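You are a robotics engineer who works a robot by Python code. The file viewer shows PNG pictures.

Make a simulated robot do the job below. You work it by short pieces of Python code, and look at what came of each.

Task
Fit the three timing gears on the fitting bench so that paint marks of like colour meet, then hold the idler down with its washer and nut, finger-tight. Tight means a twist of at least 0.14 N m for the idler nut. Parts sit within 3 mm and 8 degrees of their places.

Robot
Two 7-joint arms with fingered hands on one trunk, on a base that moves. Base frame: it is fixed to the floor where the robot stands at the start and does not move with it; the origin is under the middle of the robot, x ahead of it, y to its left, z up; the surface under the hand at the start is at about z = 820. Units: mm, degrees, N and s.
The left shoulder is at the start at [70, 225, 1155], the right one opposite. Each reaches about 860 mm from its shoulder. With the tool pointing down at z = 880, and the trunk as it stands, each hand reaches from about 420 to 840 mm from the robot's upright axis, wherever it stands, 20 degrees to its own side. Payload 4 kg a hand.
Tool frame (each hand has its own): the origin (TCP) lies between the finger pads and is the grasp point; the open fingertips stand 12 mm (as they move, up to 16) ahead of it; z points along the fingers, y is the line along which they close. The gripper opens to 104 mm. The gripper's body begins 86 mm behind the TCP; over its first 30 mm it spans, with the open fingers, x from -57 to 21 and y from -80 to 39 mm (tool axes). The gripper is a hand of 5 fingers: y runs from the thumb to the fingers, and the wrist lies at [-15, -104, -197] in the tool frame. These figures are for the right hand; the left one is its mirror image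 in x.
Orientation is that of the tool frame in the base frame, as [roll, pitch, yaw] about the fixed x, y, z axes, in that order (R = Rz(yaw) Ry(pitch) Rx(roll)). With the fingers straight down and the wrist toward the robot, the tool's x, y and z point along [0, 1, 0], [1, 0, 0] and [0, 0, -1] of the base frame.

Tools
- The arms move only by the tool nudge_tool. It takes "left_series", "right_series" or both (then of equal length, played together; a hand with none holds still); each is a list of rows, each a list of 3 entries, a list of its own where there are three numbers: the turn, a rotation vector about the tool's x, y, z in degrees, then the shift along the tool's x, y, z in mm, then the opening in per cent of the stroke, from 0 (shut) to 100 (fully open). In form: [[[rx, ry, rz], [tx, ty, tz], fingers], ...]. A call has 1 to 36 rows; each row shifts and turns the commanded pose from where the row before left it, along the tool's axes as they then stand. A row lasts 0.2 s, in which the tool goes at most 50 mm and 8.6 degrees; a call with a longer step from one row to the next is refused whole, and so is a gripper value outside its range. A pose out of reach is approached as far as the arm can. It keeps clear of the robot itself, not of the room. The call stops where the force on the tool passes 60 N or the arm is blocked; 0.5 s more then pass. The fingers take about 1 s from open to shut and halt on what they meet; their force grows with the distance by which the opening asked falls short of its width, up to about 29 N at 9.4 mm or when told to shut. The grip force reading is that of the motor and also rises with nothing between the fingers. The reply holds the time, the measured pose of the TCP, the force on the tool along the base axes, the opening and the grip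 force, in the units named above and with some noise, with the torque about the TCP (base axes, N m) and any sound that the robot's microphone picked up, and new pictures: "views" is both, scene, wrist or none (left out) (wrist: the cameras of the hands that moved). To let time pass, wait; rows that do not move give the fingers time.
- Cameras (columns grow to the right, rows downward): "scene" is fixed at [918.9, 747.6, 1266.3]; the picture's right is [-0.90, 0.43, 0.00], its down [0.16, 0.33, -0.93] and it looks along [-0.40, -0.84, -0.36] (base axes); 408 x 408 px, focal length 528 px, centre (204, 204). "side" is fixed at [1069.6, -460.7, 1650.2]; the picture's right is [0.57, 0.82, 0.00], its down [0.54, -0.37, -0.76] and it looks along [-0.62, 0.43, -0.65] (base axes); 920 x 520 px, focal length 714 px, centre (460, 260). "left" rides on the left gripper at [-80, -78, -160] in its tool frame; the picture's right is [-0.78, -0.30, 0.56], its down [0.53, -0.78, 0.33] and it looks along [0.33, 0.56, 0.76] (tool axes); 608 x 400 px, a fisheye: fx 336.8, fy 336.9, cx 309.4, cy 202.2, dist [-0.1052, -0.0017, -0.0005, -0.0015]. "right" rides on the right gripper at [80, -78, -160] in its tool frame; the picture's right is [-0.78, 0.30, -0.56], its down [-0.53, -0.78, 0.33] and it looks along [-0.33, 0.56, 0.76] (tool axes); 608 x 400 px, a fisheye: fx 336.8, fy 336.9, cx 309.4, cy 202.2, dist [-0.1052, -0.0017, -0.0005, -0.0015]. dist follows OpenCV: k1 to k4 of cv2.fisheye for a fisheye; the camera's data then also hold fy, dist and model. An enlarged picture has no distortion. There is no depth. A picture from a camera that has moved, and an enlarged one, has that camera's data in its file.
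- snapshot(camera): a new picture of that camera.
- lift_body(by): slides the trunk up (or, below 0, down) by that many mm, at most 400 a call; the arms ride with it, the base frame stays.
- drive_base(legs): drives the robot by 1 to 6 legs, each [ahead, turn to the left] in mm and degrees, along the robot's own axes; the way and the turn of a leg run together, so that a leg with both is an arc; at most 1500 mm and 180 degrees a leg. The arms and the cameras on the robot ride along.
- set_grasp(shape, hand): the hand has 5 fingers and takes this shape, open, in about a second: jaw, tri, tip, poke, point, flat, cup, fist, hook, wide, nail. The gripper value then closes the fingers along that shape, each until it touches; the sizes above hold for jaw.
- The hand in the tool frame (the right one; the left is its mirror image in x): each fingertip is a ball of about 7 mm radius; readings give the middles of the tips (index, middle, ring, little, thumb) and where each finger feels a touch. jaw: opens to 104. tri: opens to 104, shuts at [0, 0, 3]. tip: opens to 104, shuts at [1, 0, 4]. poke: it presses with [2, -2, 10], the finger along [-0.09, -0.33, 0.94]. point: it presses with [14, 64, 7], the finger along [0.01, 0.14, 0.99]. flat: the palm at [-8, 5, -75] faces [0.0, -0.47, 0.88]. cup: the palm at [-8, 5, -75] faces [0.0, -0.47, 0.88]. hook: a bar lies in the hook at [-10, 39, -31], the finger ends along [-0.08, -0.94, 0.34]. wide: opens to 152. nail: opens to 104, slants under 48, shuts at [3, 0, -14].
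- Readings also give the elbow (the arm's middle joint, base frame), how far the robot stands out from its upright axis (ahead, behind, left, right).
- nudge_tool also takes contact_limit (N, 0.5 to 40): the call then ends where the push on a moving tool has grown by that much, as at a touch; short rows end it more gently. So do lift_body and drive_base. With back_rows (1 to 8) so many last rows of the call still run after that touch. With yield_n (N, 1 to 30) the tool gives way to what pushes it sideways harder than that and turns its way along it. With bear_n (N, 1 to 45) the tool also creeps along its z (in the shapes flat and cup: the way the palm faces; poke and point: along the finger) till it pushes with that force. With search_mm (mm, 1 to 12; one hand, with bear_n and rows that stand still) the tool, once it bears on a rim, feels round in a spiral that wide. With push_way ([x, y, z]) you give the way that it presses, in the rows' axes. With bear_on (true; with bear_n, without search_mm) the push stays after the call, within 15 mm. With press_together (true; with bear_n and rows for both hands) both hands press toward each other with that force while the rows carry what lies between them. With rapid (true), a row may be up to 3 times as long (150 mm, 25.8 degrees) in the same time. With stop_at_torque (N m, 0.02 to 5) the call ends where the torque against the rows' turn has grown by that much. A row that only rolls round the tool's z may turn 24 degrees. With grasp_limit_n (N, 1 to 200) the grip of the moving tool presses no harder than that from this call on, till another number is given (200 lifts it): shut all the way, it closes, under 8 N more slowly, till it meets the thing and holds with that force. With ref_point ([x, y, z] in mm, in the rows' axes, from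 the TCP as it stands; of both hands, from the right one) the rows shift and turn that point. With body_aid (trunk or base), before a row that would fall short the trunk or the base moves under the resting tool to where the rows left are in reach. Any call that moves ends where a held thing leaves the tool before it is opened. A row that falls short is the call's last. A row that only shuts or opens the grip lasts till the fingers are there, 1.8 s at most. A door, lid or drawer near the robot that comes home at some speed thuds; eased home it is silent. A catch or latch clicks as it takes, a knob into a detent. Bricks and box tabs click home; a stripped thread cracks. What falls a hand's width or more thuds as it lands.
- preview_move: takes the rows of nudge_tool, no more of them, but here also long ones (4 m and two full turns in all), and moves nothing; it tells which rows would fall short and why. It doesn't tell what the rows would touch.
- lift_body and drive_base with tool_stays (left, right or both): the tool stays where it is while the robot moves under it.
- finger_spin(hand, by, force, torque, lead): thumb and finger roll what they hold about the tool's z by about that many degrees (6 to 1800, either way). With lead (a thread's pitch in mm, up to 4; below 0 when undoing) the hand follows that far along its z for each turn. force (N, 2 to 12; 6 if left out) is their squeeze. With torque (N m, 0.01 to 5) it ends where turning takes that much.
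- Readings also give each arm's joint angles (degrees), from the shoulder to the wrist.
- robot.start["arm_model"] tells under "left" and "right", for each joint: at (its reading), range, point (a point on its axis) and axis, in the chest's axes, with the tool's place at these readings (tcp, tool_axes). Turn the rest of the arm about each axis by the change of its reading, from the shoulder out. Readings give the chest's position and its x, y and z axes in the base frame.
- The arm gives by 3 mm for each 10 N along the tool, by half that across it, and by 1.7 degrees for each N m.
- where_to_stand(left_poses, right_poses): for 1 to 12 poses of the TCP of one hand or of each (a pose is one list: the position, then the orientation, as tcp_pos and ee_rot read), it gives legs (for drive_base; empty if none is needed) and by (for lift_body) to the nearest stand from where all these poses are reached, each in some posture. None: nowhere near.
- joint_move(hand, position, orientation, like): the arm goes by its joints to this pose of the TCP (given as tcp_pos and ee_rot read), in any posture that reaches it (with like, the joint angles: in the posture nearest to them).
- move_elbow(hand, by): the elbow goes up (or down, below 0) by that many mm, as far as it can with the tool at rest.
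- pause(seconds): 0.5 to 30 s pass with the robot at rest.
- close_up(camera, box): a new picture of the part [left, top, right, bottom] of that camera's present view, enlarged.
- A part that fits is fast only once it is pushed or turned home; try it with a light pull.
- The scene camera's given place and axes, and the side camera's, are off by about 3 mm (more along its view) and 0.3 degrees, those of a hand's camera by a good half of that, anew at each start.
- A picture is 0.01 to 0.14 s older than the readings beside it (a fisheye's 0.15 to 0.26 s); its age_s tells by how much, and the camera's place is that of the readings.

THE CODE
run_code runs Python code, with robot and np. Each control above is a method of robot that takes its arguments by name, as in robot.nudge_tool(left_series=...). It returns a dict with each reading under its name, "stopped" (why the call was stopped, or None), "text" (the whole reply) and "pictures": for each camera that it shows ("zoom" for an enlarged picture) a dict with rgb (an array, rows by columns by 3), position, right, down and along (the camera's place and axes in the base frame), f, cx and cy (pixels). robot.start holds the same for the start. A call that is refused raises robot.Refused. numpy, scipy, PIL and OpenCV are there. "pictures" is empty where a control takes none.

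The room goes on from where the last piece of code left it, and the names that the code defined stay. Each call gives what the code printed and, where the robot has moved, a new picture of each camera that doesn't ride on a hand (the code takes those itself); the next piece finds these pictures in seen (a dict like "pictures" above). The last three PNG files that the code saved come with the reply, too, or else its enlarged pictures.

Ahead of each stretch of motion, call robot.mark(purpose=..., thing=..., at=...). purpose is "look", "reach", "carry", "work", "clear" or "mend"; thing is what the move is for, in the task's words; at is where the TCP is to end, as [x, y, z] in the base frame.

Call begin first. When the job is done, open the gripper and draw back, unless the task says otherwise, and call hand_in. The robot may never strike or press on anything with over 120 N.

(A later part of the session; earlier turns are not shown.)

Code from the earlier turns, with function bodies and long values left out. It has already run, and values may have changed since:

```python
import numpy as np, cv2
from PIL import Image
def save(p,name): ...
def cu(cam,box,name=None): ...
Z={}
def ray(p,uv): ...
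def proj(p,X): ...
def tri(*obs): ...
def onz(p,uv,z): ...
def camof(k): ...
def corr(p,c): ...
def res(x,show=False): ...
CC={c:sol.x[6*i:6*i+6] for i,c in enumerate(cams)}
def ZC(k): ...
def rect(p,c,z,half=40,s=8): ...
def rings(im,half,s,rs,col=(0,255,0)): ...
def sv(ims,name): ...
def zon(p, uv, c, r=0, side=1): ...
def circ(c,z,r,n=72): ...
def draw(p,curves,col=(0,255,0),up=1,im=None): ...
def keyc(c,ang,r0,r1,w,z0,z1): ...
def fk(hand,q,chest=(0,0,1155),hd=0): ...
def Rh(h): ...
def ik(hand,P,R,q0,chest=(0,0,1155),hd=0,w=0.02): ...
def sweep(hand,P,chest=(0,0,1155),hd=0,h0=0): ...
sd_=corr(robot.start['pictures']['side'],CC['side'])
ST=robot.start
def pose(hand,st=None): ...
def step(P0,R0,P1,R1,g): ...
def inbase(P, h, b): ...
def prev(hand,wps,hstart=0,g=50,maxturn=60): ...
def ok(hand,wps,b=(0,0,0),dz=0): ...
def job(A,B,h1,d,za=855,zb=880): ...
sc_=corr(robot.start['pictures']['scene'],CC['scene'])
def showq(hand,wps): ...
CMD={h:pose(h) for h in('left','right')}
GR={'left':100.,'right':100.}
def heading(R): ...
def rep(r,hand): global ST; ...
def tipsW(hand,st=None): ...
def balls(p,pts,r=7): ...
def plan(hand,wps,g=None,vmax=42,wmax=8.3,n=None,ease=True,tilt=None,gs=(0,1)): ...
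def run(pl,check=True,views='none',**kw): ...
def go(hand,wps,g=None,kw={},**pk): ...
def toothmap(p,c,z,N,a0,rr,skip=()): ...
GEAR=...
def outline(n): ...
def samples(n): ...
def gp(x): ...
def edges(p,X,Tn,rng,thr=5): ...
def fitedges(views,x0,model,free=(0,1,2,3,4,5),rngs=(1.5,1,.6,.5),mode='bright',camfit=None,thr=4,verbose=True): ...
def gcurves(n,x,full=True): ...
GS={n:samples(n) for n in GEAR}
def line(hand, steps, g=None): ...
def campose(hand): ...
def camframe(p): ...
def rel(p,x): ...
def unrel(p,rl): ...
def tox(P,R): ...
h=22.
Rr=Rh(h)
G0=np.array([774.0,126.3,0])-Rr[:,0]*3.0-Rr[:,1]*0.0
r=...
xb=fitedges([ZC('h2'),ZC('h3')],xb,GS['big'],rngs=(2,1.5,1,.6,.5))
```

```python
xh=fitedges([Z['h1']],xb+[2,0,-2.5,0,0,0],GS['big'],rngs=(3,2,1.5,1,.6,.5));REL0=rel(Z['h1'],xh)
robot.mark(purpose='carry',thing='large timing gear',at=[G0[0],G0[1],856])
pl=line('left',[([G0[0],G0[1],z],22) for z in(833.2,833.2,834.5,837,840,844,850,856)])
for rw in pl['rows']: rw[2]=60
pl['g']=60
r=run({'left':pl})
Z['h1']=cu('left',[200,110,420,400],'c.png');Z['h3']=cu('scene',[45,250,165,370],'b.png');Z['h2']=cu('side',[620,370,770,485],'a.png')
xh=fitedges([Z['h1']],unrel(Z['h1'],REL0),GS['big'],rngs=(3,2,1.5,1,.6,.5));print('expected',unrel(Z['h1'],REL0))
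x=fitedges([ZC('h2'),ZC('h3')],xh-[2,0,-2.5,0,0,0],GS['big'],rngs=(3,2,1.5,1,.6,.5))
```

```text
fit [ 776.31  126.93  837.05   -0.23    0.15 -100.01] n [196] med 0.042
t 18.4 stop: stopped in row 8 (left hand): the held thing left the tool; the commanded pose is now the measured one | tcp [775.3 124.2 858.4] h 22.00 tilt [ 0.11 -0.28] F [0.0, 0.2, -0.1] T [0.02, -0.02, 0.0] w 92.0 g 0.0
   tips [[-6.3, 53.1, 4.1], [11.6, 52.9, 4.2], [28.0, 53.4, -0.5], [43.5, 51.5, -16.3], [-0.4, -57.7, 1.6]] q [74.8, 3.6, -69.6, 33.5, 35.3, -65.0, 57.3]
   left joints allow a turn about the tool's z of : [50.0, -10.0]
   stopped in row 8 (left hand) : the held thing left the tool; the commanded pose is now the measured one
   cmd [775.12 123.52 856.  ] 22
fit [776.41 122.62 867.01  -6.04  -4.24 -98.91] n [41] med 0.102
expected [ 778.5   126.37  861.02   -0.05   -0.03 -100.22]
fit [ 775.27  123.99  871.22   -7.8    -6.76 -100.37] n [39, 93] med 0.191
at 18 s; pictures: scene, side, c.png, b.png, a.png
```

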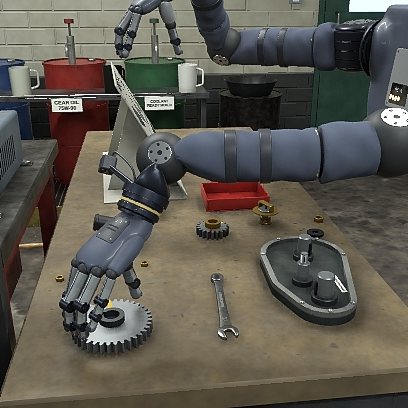

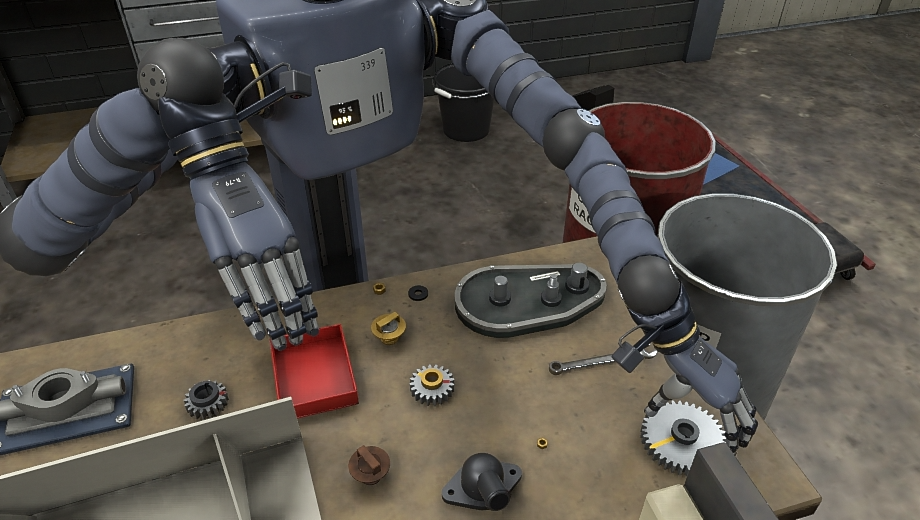

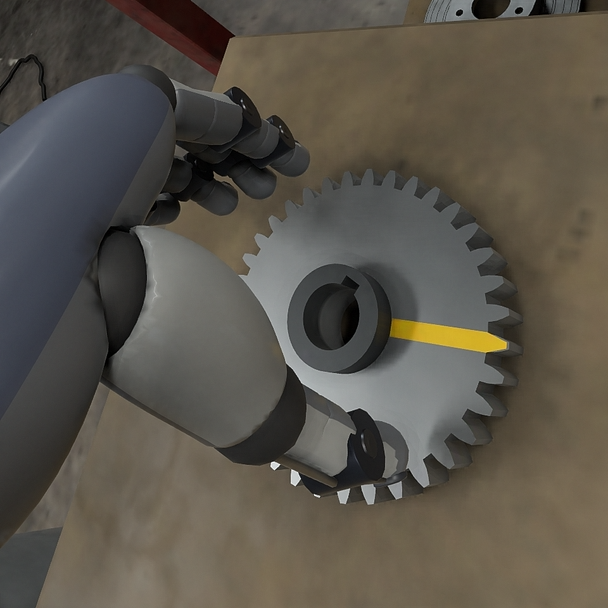

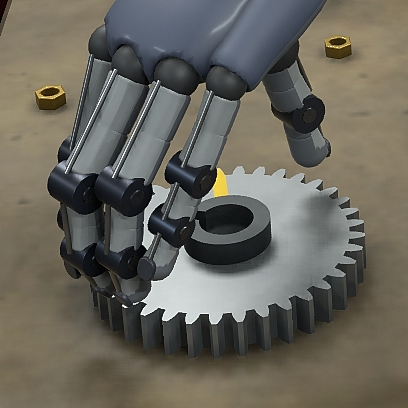

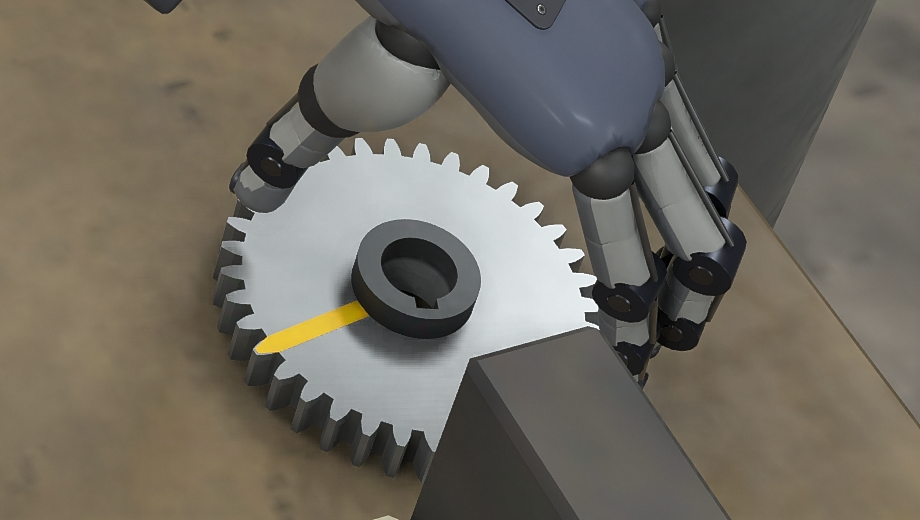

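```python
c=onz(ZC('h2'),(419,267),848.8);print(c)
m=onz(ZC('h2'),(256,350),838.8);a0=np.degrees(np.arctan2(*(m-c)[[1,0]]));print(a0)
xb=fitedges([ZC('h2'),ZC('h3')],[c[0],c[1],838.8,0,0,a0],GS['big'],rngs=(2,1.5,1,.6,.5))
xh=fitedges([Z['h1']],xb+[2,0,-2.5,0,0,0],GS['big'],rngs=(3,2,1.5,1,.6,.5))
P,R=pose('left');print('cam-based tcp',Z['h1']['position']-R@[-80.2,-74.5,-158.9],'reading',P)
# hand camera corrected through the gear
def camfix(p,xseen,xtrue):
    P1,R1=gp(xseen);P2,R2=gp(xtrue);D=R2@R1.T;q=dict(p);q['position']=P2+D@(p['position']-P1)
    for a in('right','down','along'): q[a]=D@np.array(p[a])
    return q
hc=camfix(Z['h1'],xh,xb);print('true cam',hc['position'],'tcp',hc['position']-R@[-80,-78,-160])
Z['k1']=cu('left',[300,310,400,400],'a.png');Z['k2']=cu('side',[635,385,685,425],'b.png');Z['k3']=cu('scene',[115,265,155,305],'c.png')
```

```text
[765.54 123.93 848.8 ]
-101.59940875259873
fit [ 765.96  123.51  838.86   -0.04    0.06 -101.52] n [240, 274] med 0.062
fit [ 767.18  123.56  836.94   -0.2    -0.04 -101.66] n [254] med 0.016
cam-based tcp [774.14 121.7  858.88] reading [775.3 124.2 858.4]
true cam [ 734.15   19.57 1019.89] tcp [776.82 122.19 859.47]
at 18 s; pictures: a.png, b.png, c.png
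```

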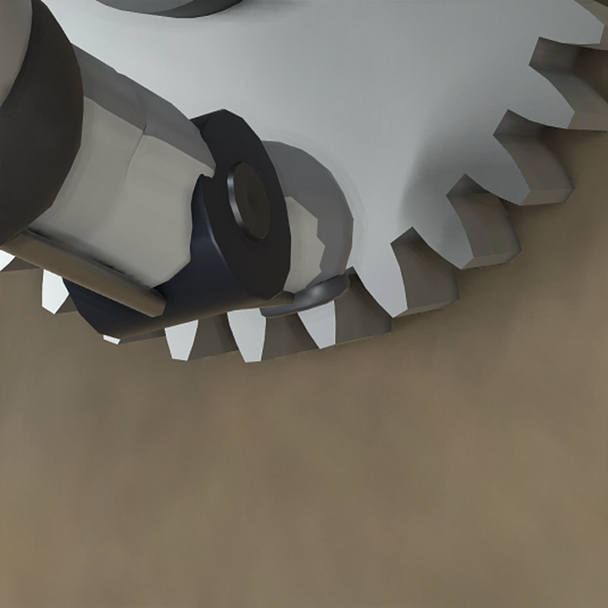

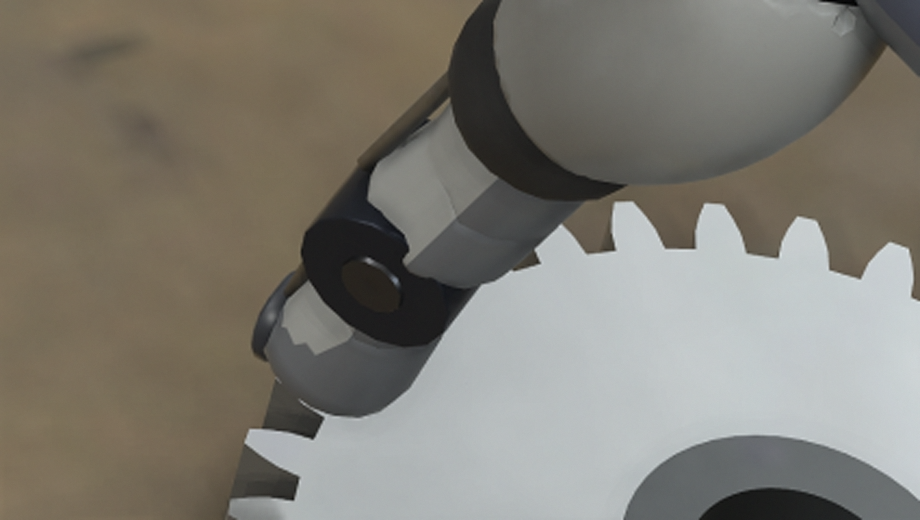

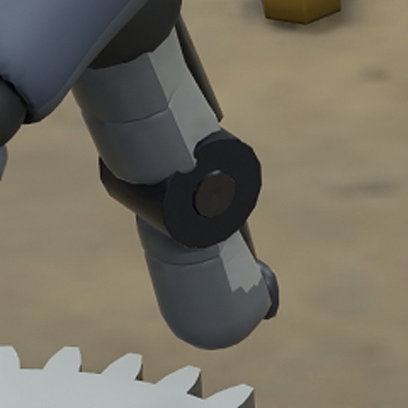

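```python
k1=camfix(Z['k1'],xh,xb)
Pt=np.array([775.5,123.2,859.6])
def tl(X): return R.T@(X-Pt)
ip,e=tri((k1,(252,200)),(ZC('k2'),(371,285)));print('IP -x face',tl(ip),e)
tip,e=tri((ZC('k2'),(347,343)),(ZC('k3'),(212,297)),(k1,(283,222)));print('tip',tl(tip),e)
nl,e=tri((ZC('k2'),(272,318)),(ZC('k3'),(268,290)),(k1,(305,298)));print('nail',tl(nl),e)
o,d=ray(ZC('k3'),(215,193));oo=tl(o);dd=R.T@d;print('IP +x face',oo+dd*(10-oo[0])/dd[0])
print('radius',74/(Z['k2']['f']/((tip-Z['k2']['position'])@Z['k2']['along'])),53/(Z['k3']['f']/((tip-Z['k3']['position'])@Z['k3']['along'])))
print(ST['text'])
```

```text
IP -x face [-11.26 -55.12 -21.58] [0.33, 0.33]
tip [ -1.13 -56.52   1.31] [1.34, 1.12, 2.28]
nail [  0.39 -64.58   3.63] [1.6, 1.95, 3.15]
IP +x face [ 10.   -50.32 -22.86]
radius 7.769725479849459 7.5881167021731155
clock: 18.4
left_tcp_pos: [775.3, 124.2, 858.4]
left_ee_rot: [-180.0, 0.3, 112.0]
left_contact_force: [0.0, 0.2, -0.1]
left_ft_torque: [0.02, -0.02, 0.0]
left_width: 92.0
left_gripper_force: 0.0
left_shape: wide
left_fingertips: [[-6.3, 53.1, 4.1], [11.6, 52.9, 4.2], [28.0, 53.4, -0.5], [43.5, 51.5, -16.3], [-0.4, -57.7, 1.6]]
left_joint angles: [74.8, 3.6, -69.6, 33.5, 35.3, -65.0, 57.3]
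left_elbow: [390.7, 228.4, 1077.8]
right_tcp_pos: [534.9, -309.1, 1153.9]
right_ee_rot: [180.0, 0.0, 90.0]
right_contact_force: [-0.9, -0.5, 0.1]
right_ft_torque: [0.01, -0.05, -0.01]
right_width: 103.5
right_gripper_force: 0.0
right_shape: jaw
right_fingertips: [[5.7, 58.2, 2.7], [-10.5, 59.3, 4.1], [-27.8, 58.9, 0.0], [-43.0, 57.5, -18.9], [0.6, -59.2, 1.5]]
right_joint angles: [81.3, 54.6, -40.2, 104.8, -111.9, 104.9, -143.9]
right_elbow: [272.3, -484.9, 1137.1]
left joints allow a turn about the tool's z of: [50.0, -10.0]
trunk travel left (down, up): [-650.0, 290.0]
robot x, y, heading: [4.0, 1.3, 0.1]
stands out: [844.0, 270.0, 308.0, 568.0]
chest position: [0.8, 0.2, 1154.6]
chest axes: [[1.0, 0.0001, 0.0004], [-0.0001, 1.0, 0.0005], [-0.0004, -0.0005, 1.0]]
stopped in row 8 (left hand): the held thing left the tool; the commanded pose is now the measured one
at 18 s; pictures: none, as the robot has not moved
```

```python
CMD['left']=(np.array([775.5,123.2,859.6]),CMD['left'][1]);GR['left']=60.
G0=np.array([765.96,123.51,0])-Rr[:,0]*2.0-Rr[:,1]*2.0;print(G0)
robot.mark(purpose='mend',thing='large timing gear',at=[G0[0],G0[1],832.3])
c0=CMD['left'][0]
st=[(c0+(np.array([G0[0],G0[1],c0[2]])-c0)*u-[0,0,dz],22) for u,dz in((.35,0),(.8,1),(1,4),(1,10),(1,16),(1,21),(1,24.5),(1,26.3),(1,27.3))]
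pl=line('left',st,g=85)
r=run({'left':pl},contact_limit=5)
if not r['stopped']:
    P=CMD['left'][0]
    pl=line('left',[(P,22)]*6)
    for i,g in enumerate((79,74,70,66,62,58)): pl['rows'][i][2]=g
    pl['g']=58
    r=run({'left':pl})
def look(n,x0,boxs=None,show=True,free=(0,1,2,3,4,5),rngs=(2,1.5,1,.6,.5),half=None):
    out=[];half=half or GEAR[n]['N']*1.5+18
    for cam,p in(('side',sd_),('scene',sc_)):
        uv=proj(p,x0[:3])[0];d=half*p['f']/((x0[:3]-p['position'])@p['along'])
        box=[uv[0]-d*(1.45 if cam=='side' else 1),uv[1]-d*(.82 if cam=='side' else 1),uv[0]+d*(1.45 if cam=='side' else 1),uv[1]+d*(.82 if cam=='side' else 1)]
        W,H=(920,520) if cam=='side' else (408,408)
        sx=max(0,-box[0])-max(0,box[2]-W);sy=max(0,-box[1])-max(0,box[3]-H)
        out.append(corr(cu(cam,[int(round(b)) for b in(box[0]+sx,box[1]+sy,box[2]+sx,box[3]+sy)]),CC[cam]))
    x=fitedges(out,x0,GS[n],free=free,rngs=rngs)
    if show:
        Image.fromarray(draw(out[0],gcurves(n,x))).save('a.png');Image.fromarray(draw(out[1],gcurves(n,x),up=2)).save('b.png')
    return x,out
xb,vw=look('big',xb)
Z['h1']=cu('left',[200,110,420,400],'c.png')
xh=fitedges([Z['h1']],xb+[1.5,0,-2,0,0,0],GS['big'],rngs=(3,2,1.5,1,.6,.5));REL0=rel(Z['h1'],xh)
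hc=camfix(Z['h1'],xh,xb);print('tcp by cam',hc['position']-CMD['left'][1]@[-80,-78,-160])
```

```text
[764.85 120.91  -0.  ]
t 20.5 stop: None | tcp [766.  122.4 828.1] h 22.00 tilt [ 0.11 -0.28] F [-0.1, -0.3, 0.4] T [-0.02, -0.02, 0.03] w 129.2 g 0.0
   tips [[-5.7, 71.8, -4.3], [11.4, 72.7, -4.2], [27.0, 72.3, -6.6], [42.5, 68.7, -26.9], [0.6, -72.0, -4.7]] q [71.7, 4.8, -70.1, 36.7, 33.3, -64.4, 60.1]
   left joints allow a turn about the tool's z of : [60.0, -20.0]
   cmd [764.85 120.91 832.3 ] 22
t 23.8 stop: None | tcp [763.8 123.3 829.4] h 21.90 tilt [-0.72 -0.61] F [-3.9, -1.4, 4.1] T [-0.25, 0.48, -0.04] w 103.3 g 29.1
   tips [[-7.2, 62.8, 0.0], [12.8, 62.9, 1.4], [26.5, 59.6, -0.5], [43.6, 58.5, -18.8], [-0.7, -55.9, 2.6]] q [71.8, 4.9, -69.8, 36.7, 34.1, -64.9, 59.3]
   left_mean force : [-1.26, -0.31, 1.02]
   left_touch : [[-7.1, 58.8, -2.8], [9.2, 59.4, 1.2], [25.3, 54.6, -0.1], None, [-0.1, -53.1, -2.5]]
   right_mean force : [0.02, 0.01, 0.08]
   left joints allow a turn about the tool's z of : [60.0, -20.0]
   cmd [764.85 120.91 832.3 ] 22
fit [ 765.95  123.54  838.92    0.01   -0.05 -101.49] n [156, 205] med 0.053
fit [ 767.49  125.05  835.48   -0.3     0.21 -101.55] n [198] med 0.039
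tcp by cam [764.3  120.91 835.08]
at 24 s; pictures: scene, side, a.png, b.png, c.png
```

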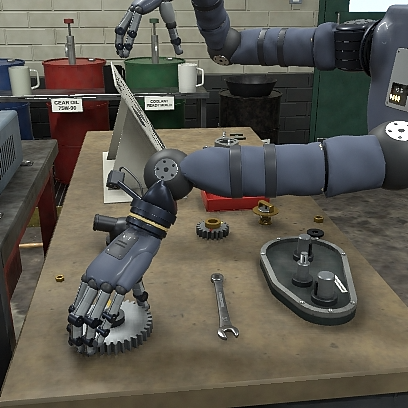

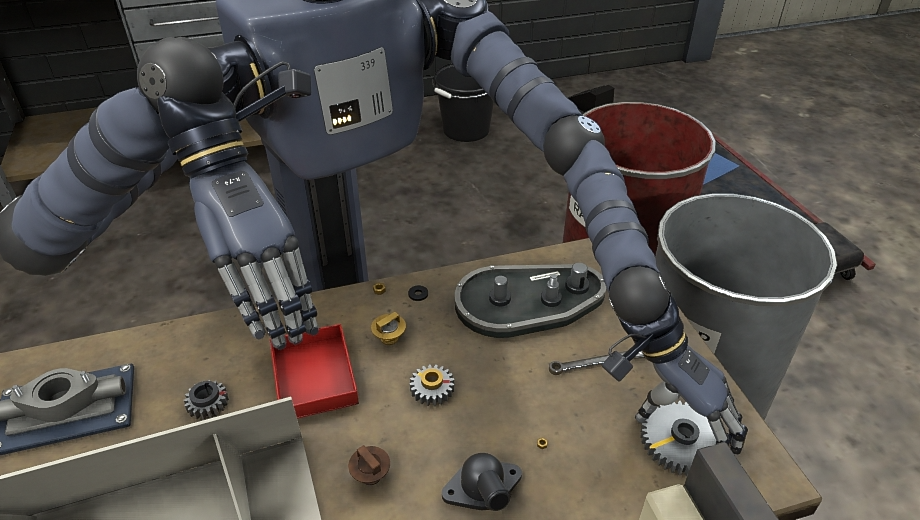

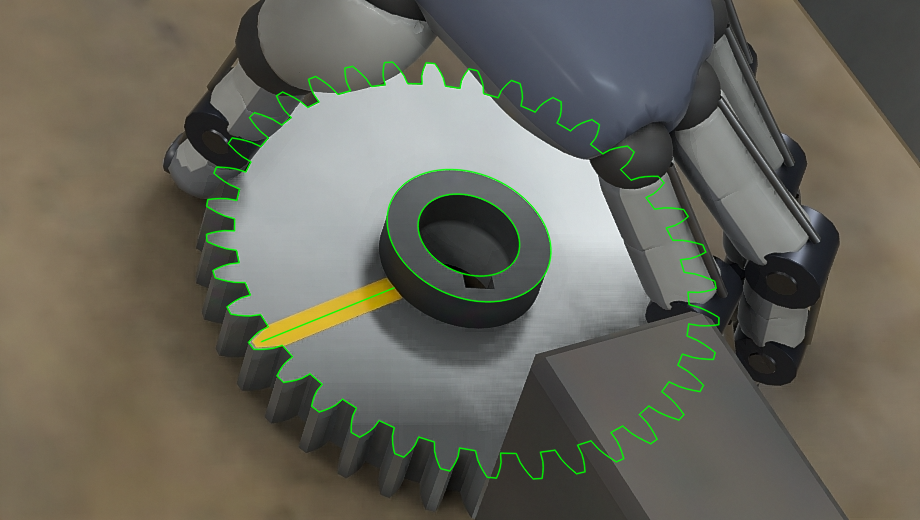

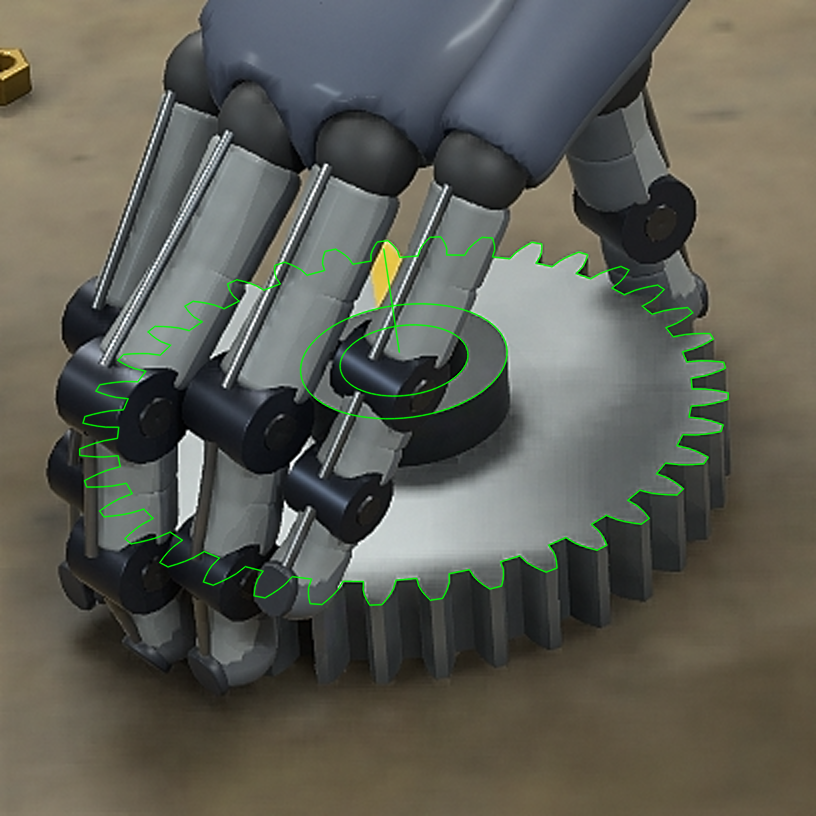

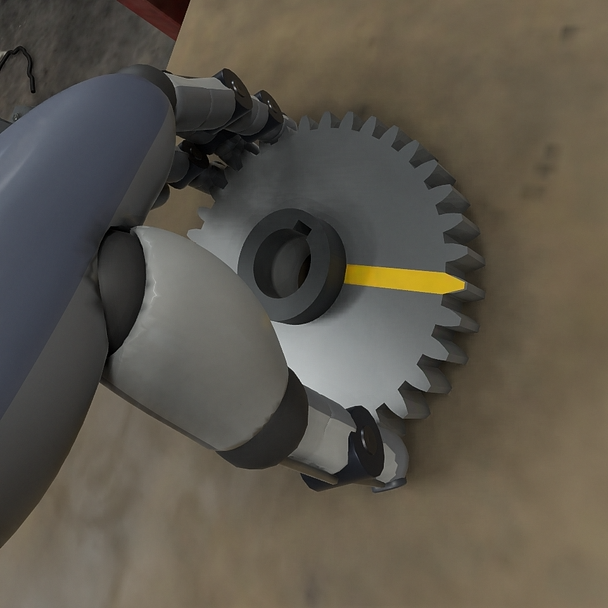

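```python
robot.mark(purpose='carry',thing='large timing gear',at=[G0[0],G0[1],837])
r=run({'left':line('left',[([G0[0],G0[1],z],22) for z in(833.5,835,836.5,836.5,836.5)])})
xb,vw=look('big',xb+[0,0,.5,0,0,0])
```

```text
t 24.9 stop: None | tcp [763.2 122.  832.1] h 21.90 tilt [-0.76 -0.52] F [-2.0, -2.3, -3.5] T [-0.08, 0.23, -0.04] w 103.0 g 29.6
   tips [[-7.8, 62.6, 1.5], [11.6, 63.8, 1.6], [27.8, 60.1, 0.2], [43.1, 58.2, -19.7], [-0.7, -55.7, 1.8]] q [71.9, 5.0, -69.7, 36.9, 34.0, -65.1, 59.3]
   left_mean force : [-2.65, -0.68, -1.54]
   left_touch : [[-6.2, 58.5, -3.3], [8.4, 60.0, 1.8], [26.3, 54.5, -0.7], None, [-0.8, -53.3, -1.7]]
   right_mean force : [0.12, 0.19, -0.1]
   left joints allow a turn about the tool's z of : [60.0, -20.0]
   cmd [764.85 120.91 836.5 ] 22
fit [ 766.98  123.74  838.92   -0.     -0.04 -101.26] n [160, 206] med 0.048
at 25 s; pictures: scene, side, a.png, b.png
```

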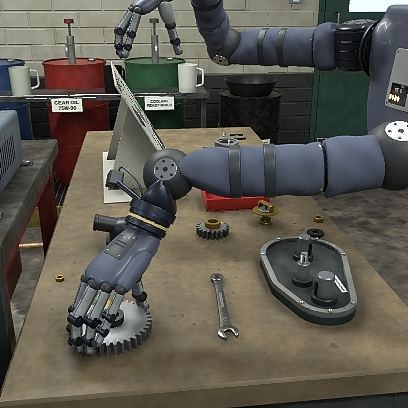

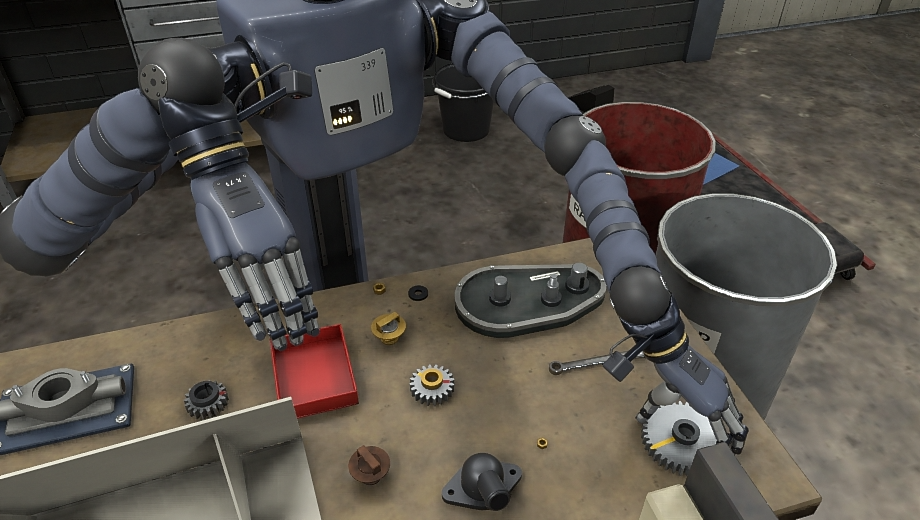

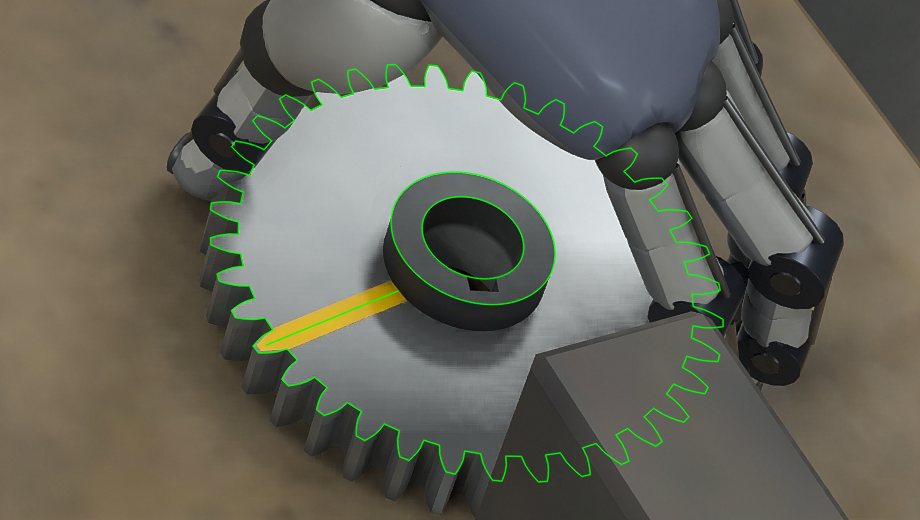

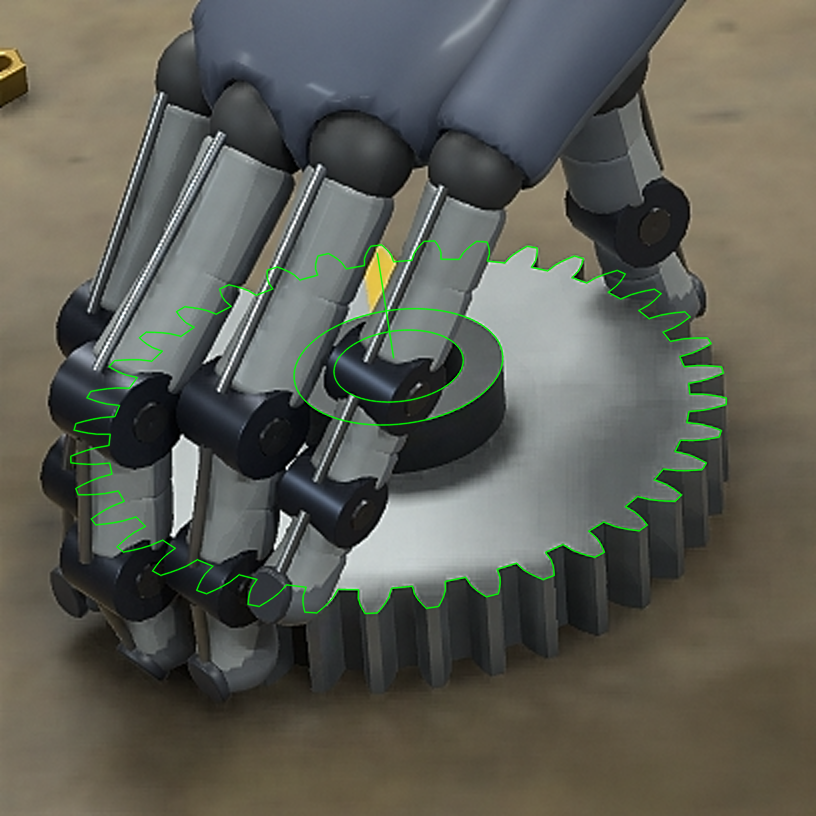

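```python
r=run({'left':line('left',[([G0[0],G0[1],z],22) for z in(838,839.5,840.5,840.5,840.5)])})
xb,vw=look('big',xb+[0,0,.5,0,0,0])
```

```text
t 26.0 stop: None | tcp [765.  121.6 832.8] h 21.90 tilt [-0.48 -0.41] F [-0.8, -0.2, -7.3] T [-0.1, 0.25, 0.0] w 103.1 g 28.9
   tips [[-6.9, 61.2, 0.2], [11.6, 63.8, 1.6], [27.8, 58.9, 1.6], [43.1, 58.2, -19.7], [0.7, -56.0, 1.6]] q [72.0, 5.0, -69.7, 37.1, 33.8, -65.2, 59.6]
   left_mean force : [-1.78, -0.32, -8.27]
   left_touch : [[-6.0, 59.0, -2.2], [8.8, 60.1, 2.4], [25.4, 54.9, -0.3], None, [-0.5, -53.1, -2.0]]
   right_mean force : [-0.52, -0.28, 0.27]
   left joints allow a turn about the tool's z of : [60.0, -20.0]
   cmd [764.85 120.91 840.5 ] 22
fit [ 768.19  123.67  839.3     0.16   -0.38 -101.35] n [157, 203] med 0.047
at 26 s; pictures: scene, side, a.png, b.png
```

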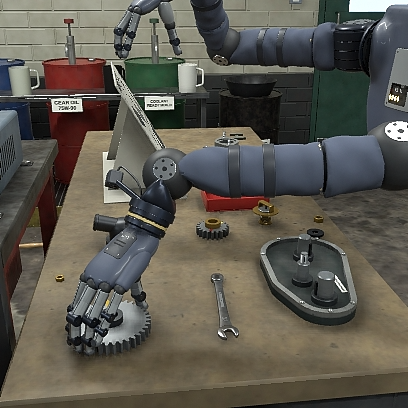

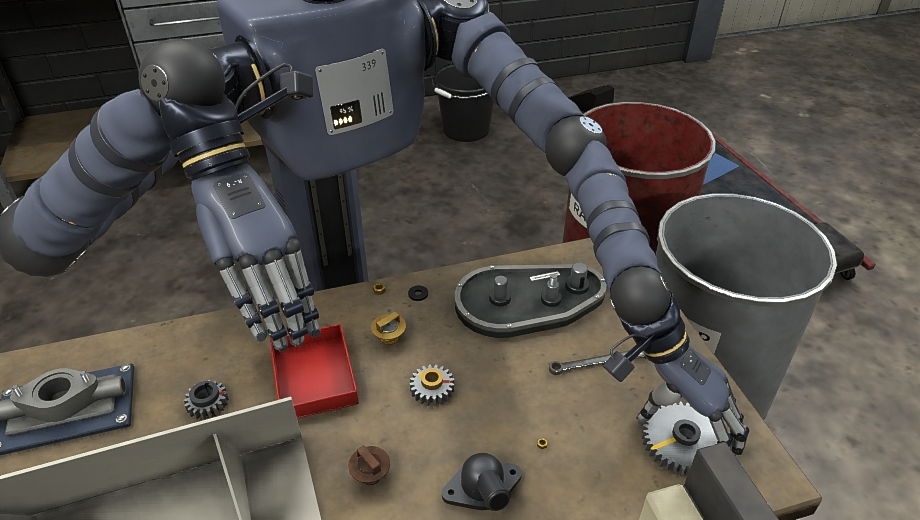

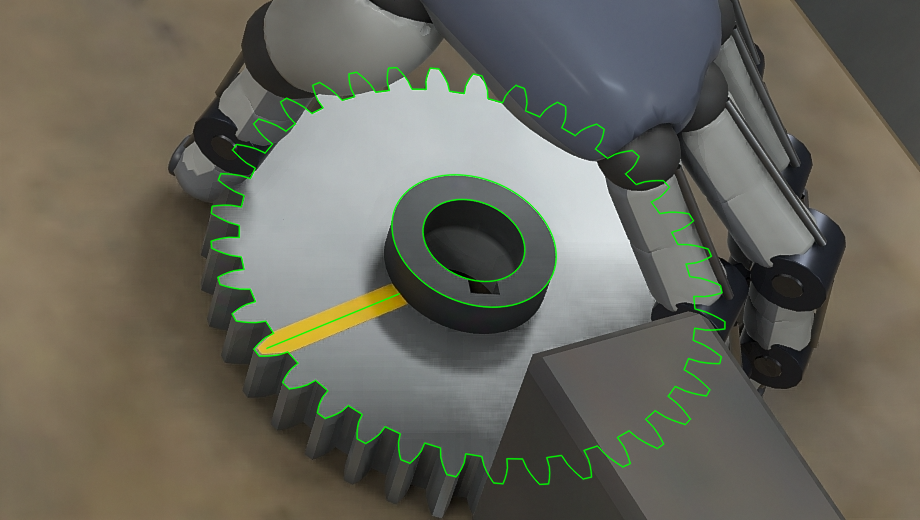

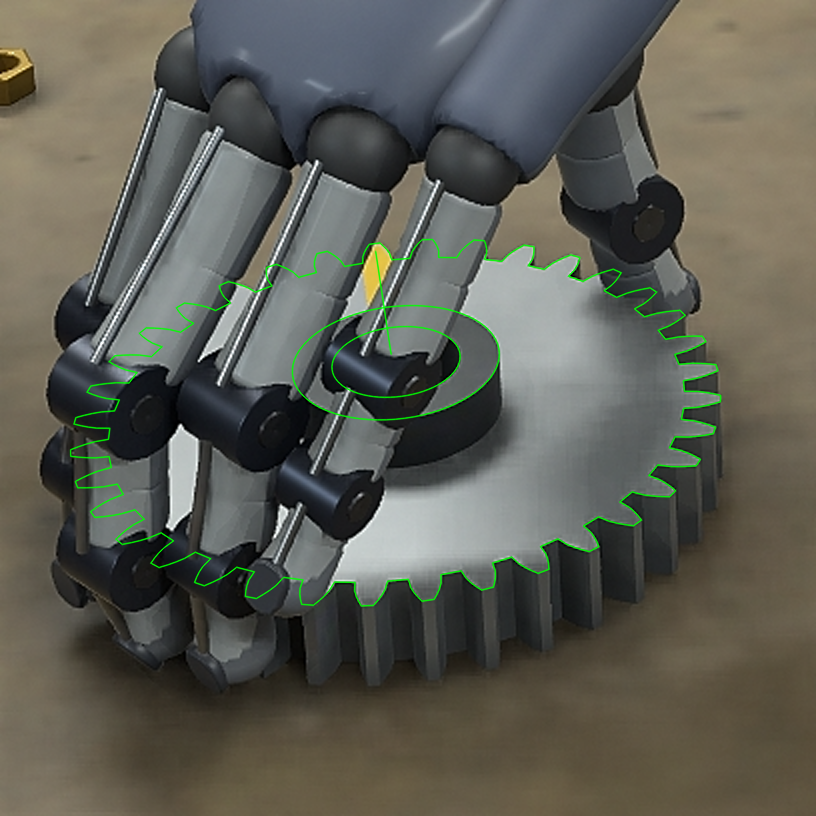

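```python
r=run({'left':line('left',[([G0[0],G0[1],z],22) for z in(841.5,843,844.5,844.5,844.5,844.5)])})
xb,vw=look('big',xb+[0,0,1.5,0,0,0])
Z['h1']=cu('left',[200,110,420,400],'c.png')
xh=fitedges([Z['h1']],unrel(Z['h1'],REL0),GS['big'],rngs=(3,2,1.5,1,.6,.5));print('expected',unrel(Z['h1'],REL0))
```

```text
t 27.4 stop: None | tcp [765.7 123.1 835.7] h 22.00 tilt [-0.15 -0.17] F [-0.3, -0.2, -11.7] T [-0.02, 0.02, 0.02] w 103.1 g 28.4
   tips [[-6.9, 61.2, 0.2], [11.6, 63.8, 1.6], [26.8, 59.1, 1.0], [43.1, 58.2, -19.7], [0.7, -56.0, 1.6]] q [72.1, 5.4, -69.7, 38.1, 33.4, -65.7, 60.0]
   left_mean force : [-0.25, -0.15, -11.96]
   left_touch : [[-5.9, 59.0, -1.5], [8.3, 60.2, 2.1], [25.9, 54.8, -0.2], None, [0.7, -52.3, -0.5]]
   right_mean force : [-0.03, 0.19, 0.09]
   left joints allow a turn about the tool's z of : [60.0, -20.0]
   cmd [764.85 120.91 844.5 ] 22
fit [ 768.66  124.69  841.92    0.75   -1.04 -101.54] n [153, 216] med 0.046
fit [ 770.98  125.11  837.96    0.45   -1.09 -101.61] n [198] med 0.031
expected [ 771.17  125.35  839.62   -0.11   -0.42 -101.31]
at 27 s; pictures: scene, side, a.png, b.png, c.png
```

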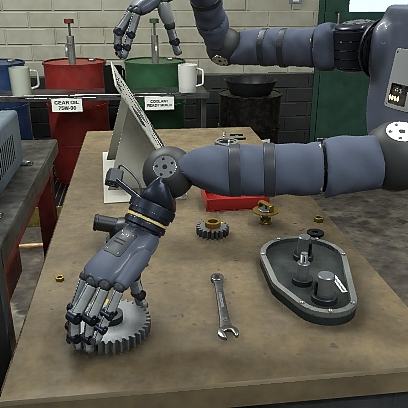

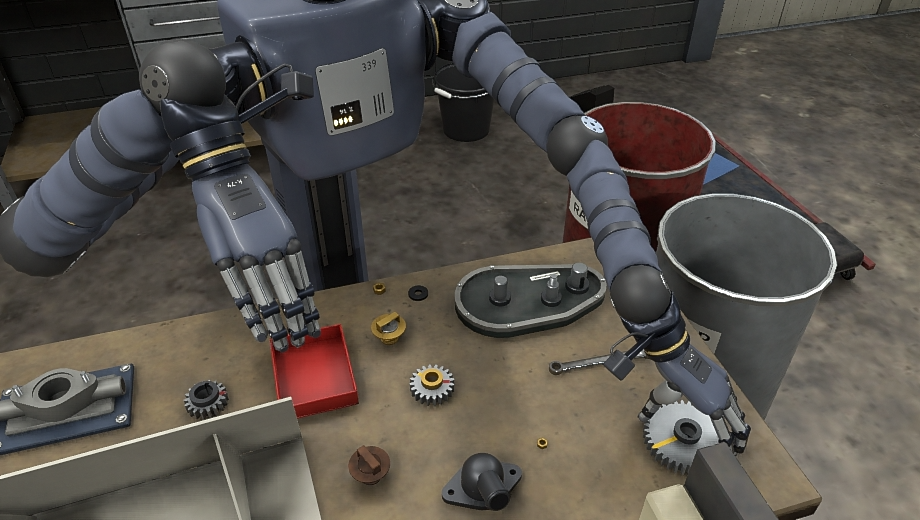

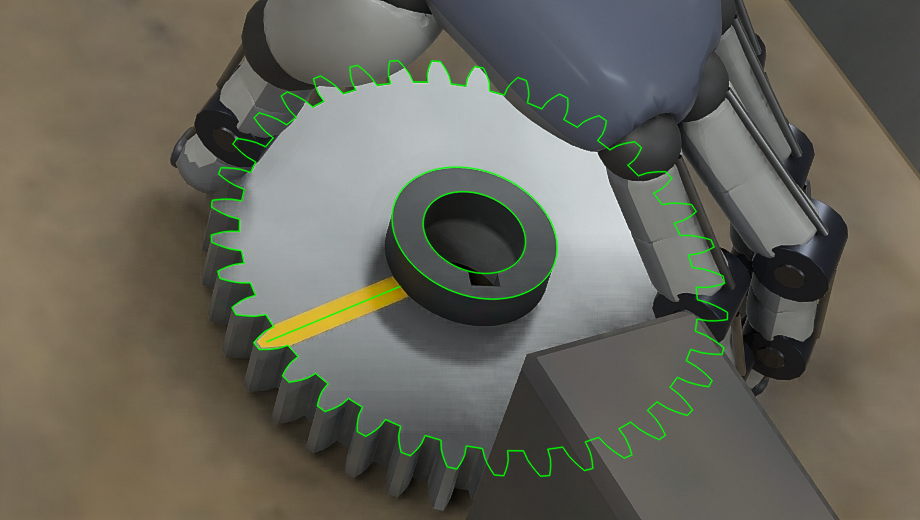

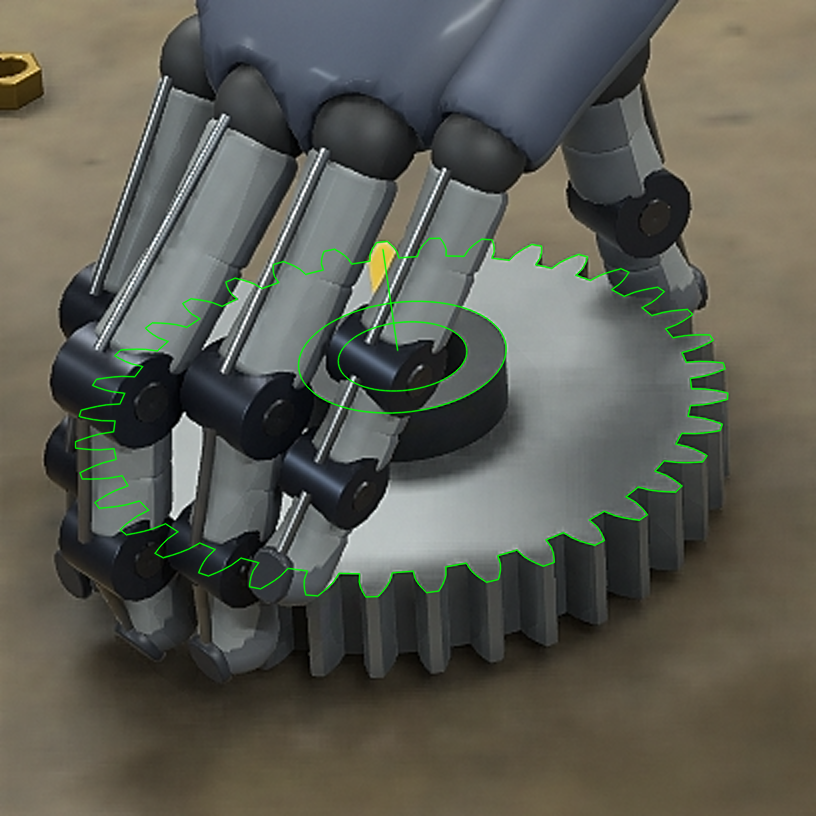

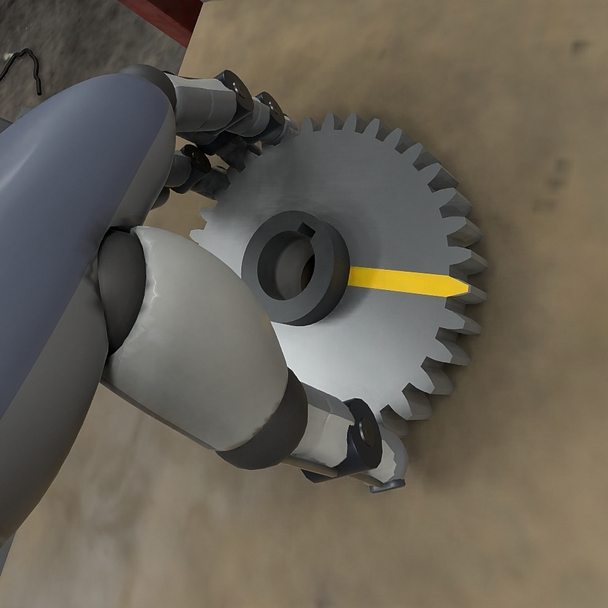

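```python
REL1=rel(Z['h1'],xh)
r=robot.pause(seconds=1.5);rep(r,'left')
xb,vw=look('big',xb)
Z['h1']=cu('left',[200,110,420,400],'c.png')
xh=fitedges([Z['h1']],unrel(Z['h1'],REL1),GS['big'],rngs=(3,2,1.5,1,.6,.5));print('expected',unrel(Z['h1'],REL1))
```

```text
t 28.9 stop: None | tcp [765.7 122.8 835.6] h 22.00 tilt [-0.15 -0.17] F [0.3, 0.6, -11.8] T [0.02, 0.04, 0.03] w 103.0 g 28.7
   tips [[-6.9, 61.2, 0.2], [10.9, 63.2, 2.6], [26.1, 58.8, 0.3], [43.1, 58.2, -19.7], [0.7, -56.0, 1.6]] q [72.1, 5.4, -69.7, 38.1, 33.4, -65.7, 60.0]
   left_mean force : [-0.02, -0.08, -11.43]
   left_touch : [[-6.7, 58.6, -2.4], [9.5, 59.4, 2.5], [26.0, 53.7, -0.6], None, [-0.3, -52.8, 0.0]]
   right_mean force : [-0.18, 0.19, -0.09]
fit [ 768.39  124.35  841.71    1.01   -1.11 -101.44] n [157, 208] med 0.046
fit [ 770.71  124.74  837.7     0.71   -1.07 -101.48] n [193] med 0.029
expected [ 770.88  124.77  837.84    0.45   -1.09 -101.62]
at 29 s; pictures: scene, side, a.png, b.png, c.png
```

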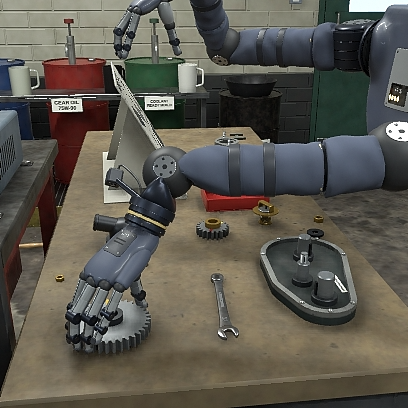

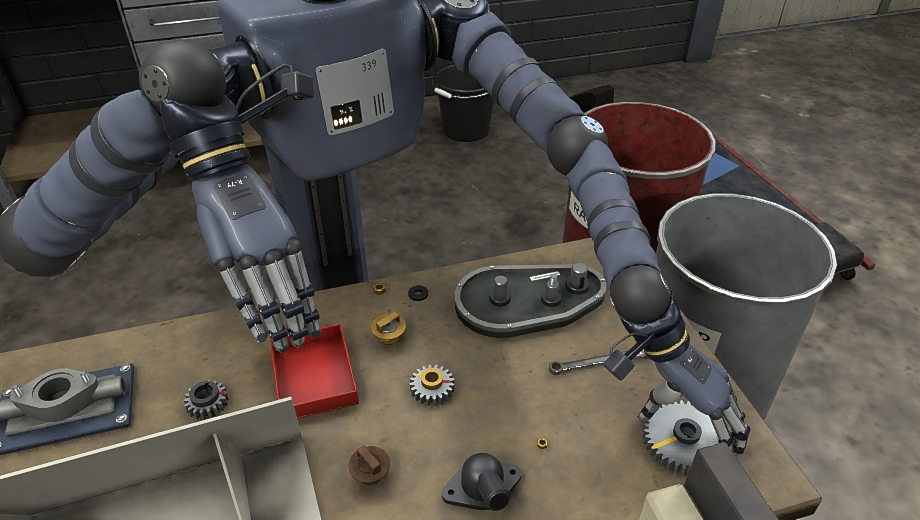

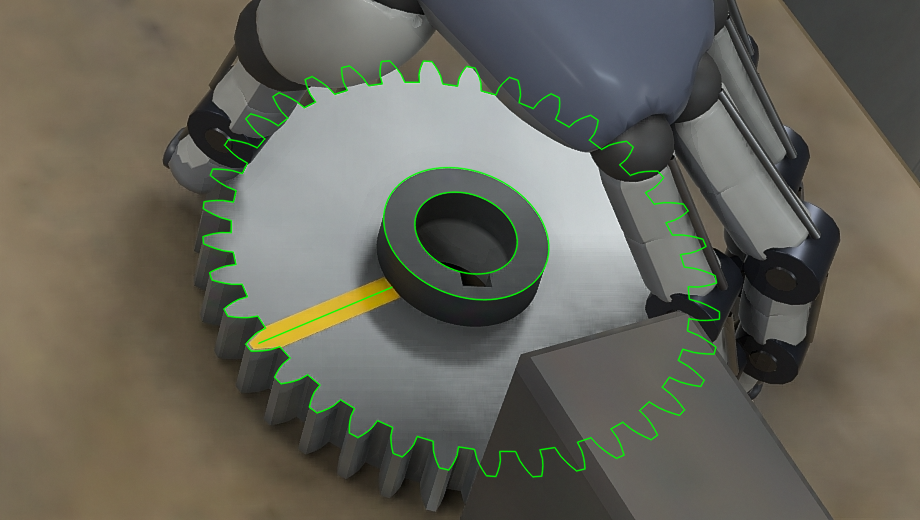

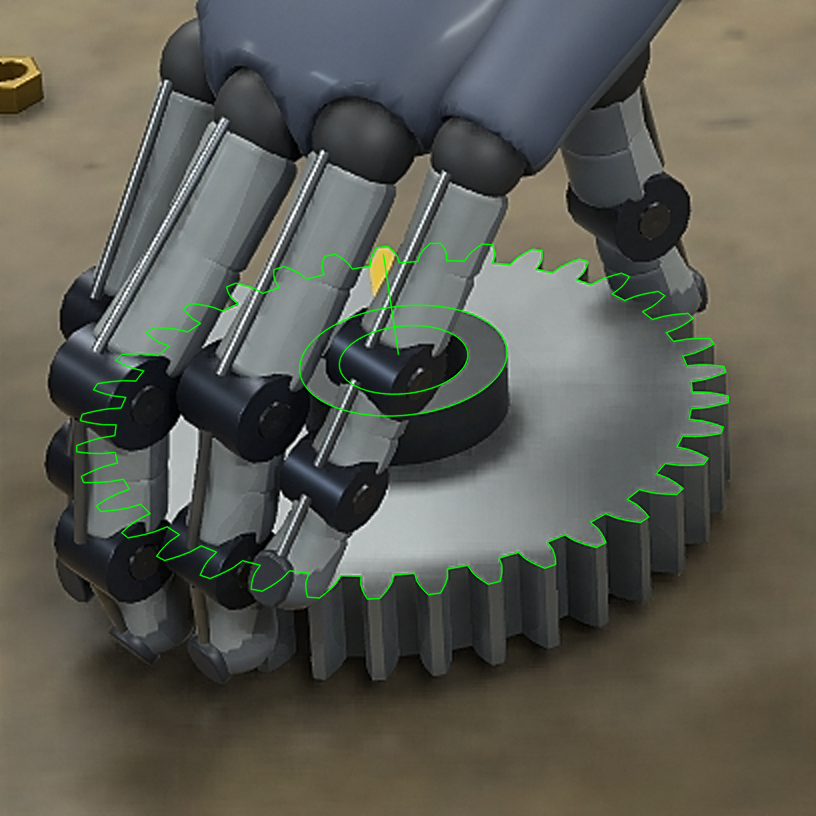

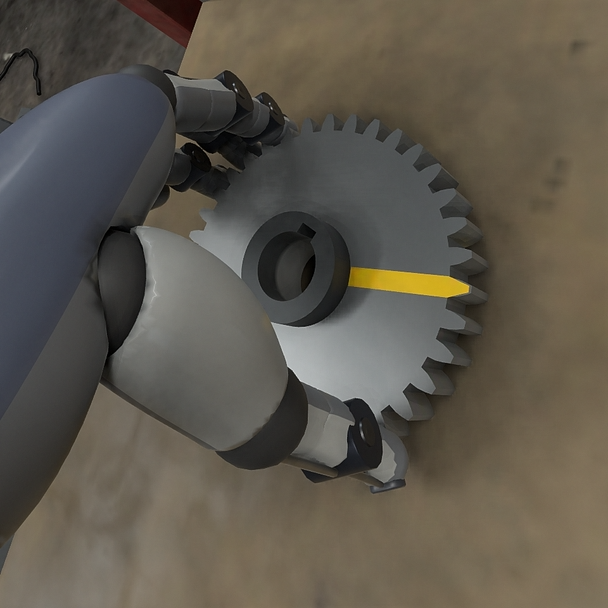

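```python
def circmodel(specs,n=48):
    m=[];t=[]
    for r_,z,a0,a1 in specs:
        a=np.radians(np.linspace(a0,a1,n,endpoint=False))
        m.append(np.stack([r_*np.cos(a),r_*np.sin(a),np.full(n,z)],1));t.append(np.stack([-np.sin(a),np.cos(a),0*a],1))
    return np.vstack(m),np.vstack(t)
Z['cam_side']=cu('side',[475,268,525,310])
SH={}
for nm,vs,c,rs in(('cam',['cam_side','sh_sc1'],[410.6,79.7,880],(9.2,9.4,9.6)),('crank',['sh_side','sh_sc2'],[460.2,204.1,880],(11.1,11.3,11.5)),('stud',['sh_side','sh_sc1'],[460,147.2,873],(8.2,8.4,8.6))):
    for r_ in rs:
        x=fitedges([ZC(k) for k in vs],c+[0,0,0],circmodel([(r_,0,0,360)]),free=(0,1,2),rngs=(.6,.4,.3),mode='any',thr=3)
    SH[nm]=x[:3]
print([onz(sd_,uv,826) for uv in((555,367),(650,350))])
M=[circ(SH['cam'],880,9.4),circ(SH['cam'],878.5,11),circ(SH['cam'],847,11),circ(SH['cam'],847,16.5)]+keyc(SH['cam'],117,11,14,6,847,869)
Image.fromarray(draw(ZC('cam_side'),M)).save('a.png');Image.fromarray(draw(ZC('sh_sc1'),M,up=2)).save('b.png')
print(np.degrees(np.arctan2(*(SH['stud']-SH['cam'])[[1,0]])),np.linalg.norm((SH['stud']-SH['cam'])[:2]),np.degrees(np.arctan2(*(SH['crank']-SH['stud'])[[1,0]])),np.linalg.norm((SH['stud']-SH['crank'])[:2]))
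pl=plan('left',[([735,108,855],0),([600,62,858],-105),([545,58,905],-150),([470,68,918],-180),([415,81,912],-182.7)],vmax=22,wmax=7.5)
print(len(pl['rows']));print(robot.preview_move(left_series=pl['rows'][:36])['text'])
```

```text
fit [410.06  79.93 880.15   0.     0.     0.  ] n [40, 41] med 0.085
fit [410.33  79.9  880.16   0.     0.     0.  ] n [47, 44] med 0.032
fit [410.32  79.79 880.11   0.     0.     0.  ] n [47, 44] med 0.068
fit [460.14 204.07 880.12   0.     0.     0.  ] n [33, 39] med 0.08
fit [460.29 204.29 880.08   0.     0.     0.  ] n [48, 45] med 0.053
fit [460.34 204.29 880.03   0.     0.     0.  ] n [48, 45] med 0.033
fit [460.   147.13 873.19   0.     0.     0.  ] n [27, 28] med 0.053
fit [459.81 147.19 873.28   0.     0.     0.  ] n [30, 34] med 0.057
fit [460.   147.3  873.54   0.     0.     0.  ] n [39, 40] med 0.072
[array([566.71,  65.36, 826.  ]), array([624.78, 208.17, 826.  ])]
53.653513526917465 83.81423848421838 89.65024627091836 56.99128518125266
32
every row is in reach
left fingertips at the last pose, as now bent (base frame): [[355.0, 92.0, 907.0], [352.0, 75.0, 906.0], [355.0, 58.0, 908.0], [355.0, 42.0, 928.0], [471.0, 80.0, 906.0]]
at 29 s; pictures: scene, side, a.png, b.png
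```

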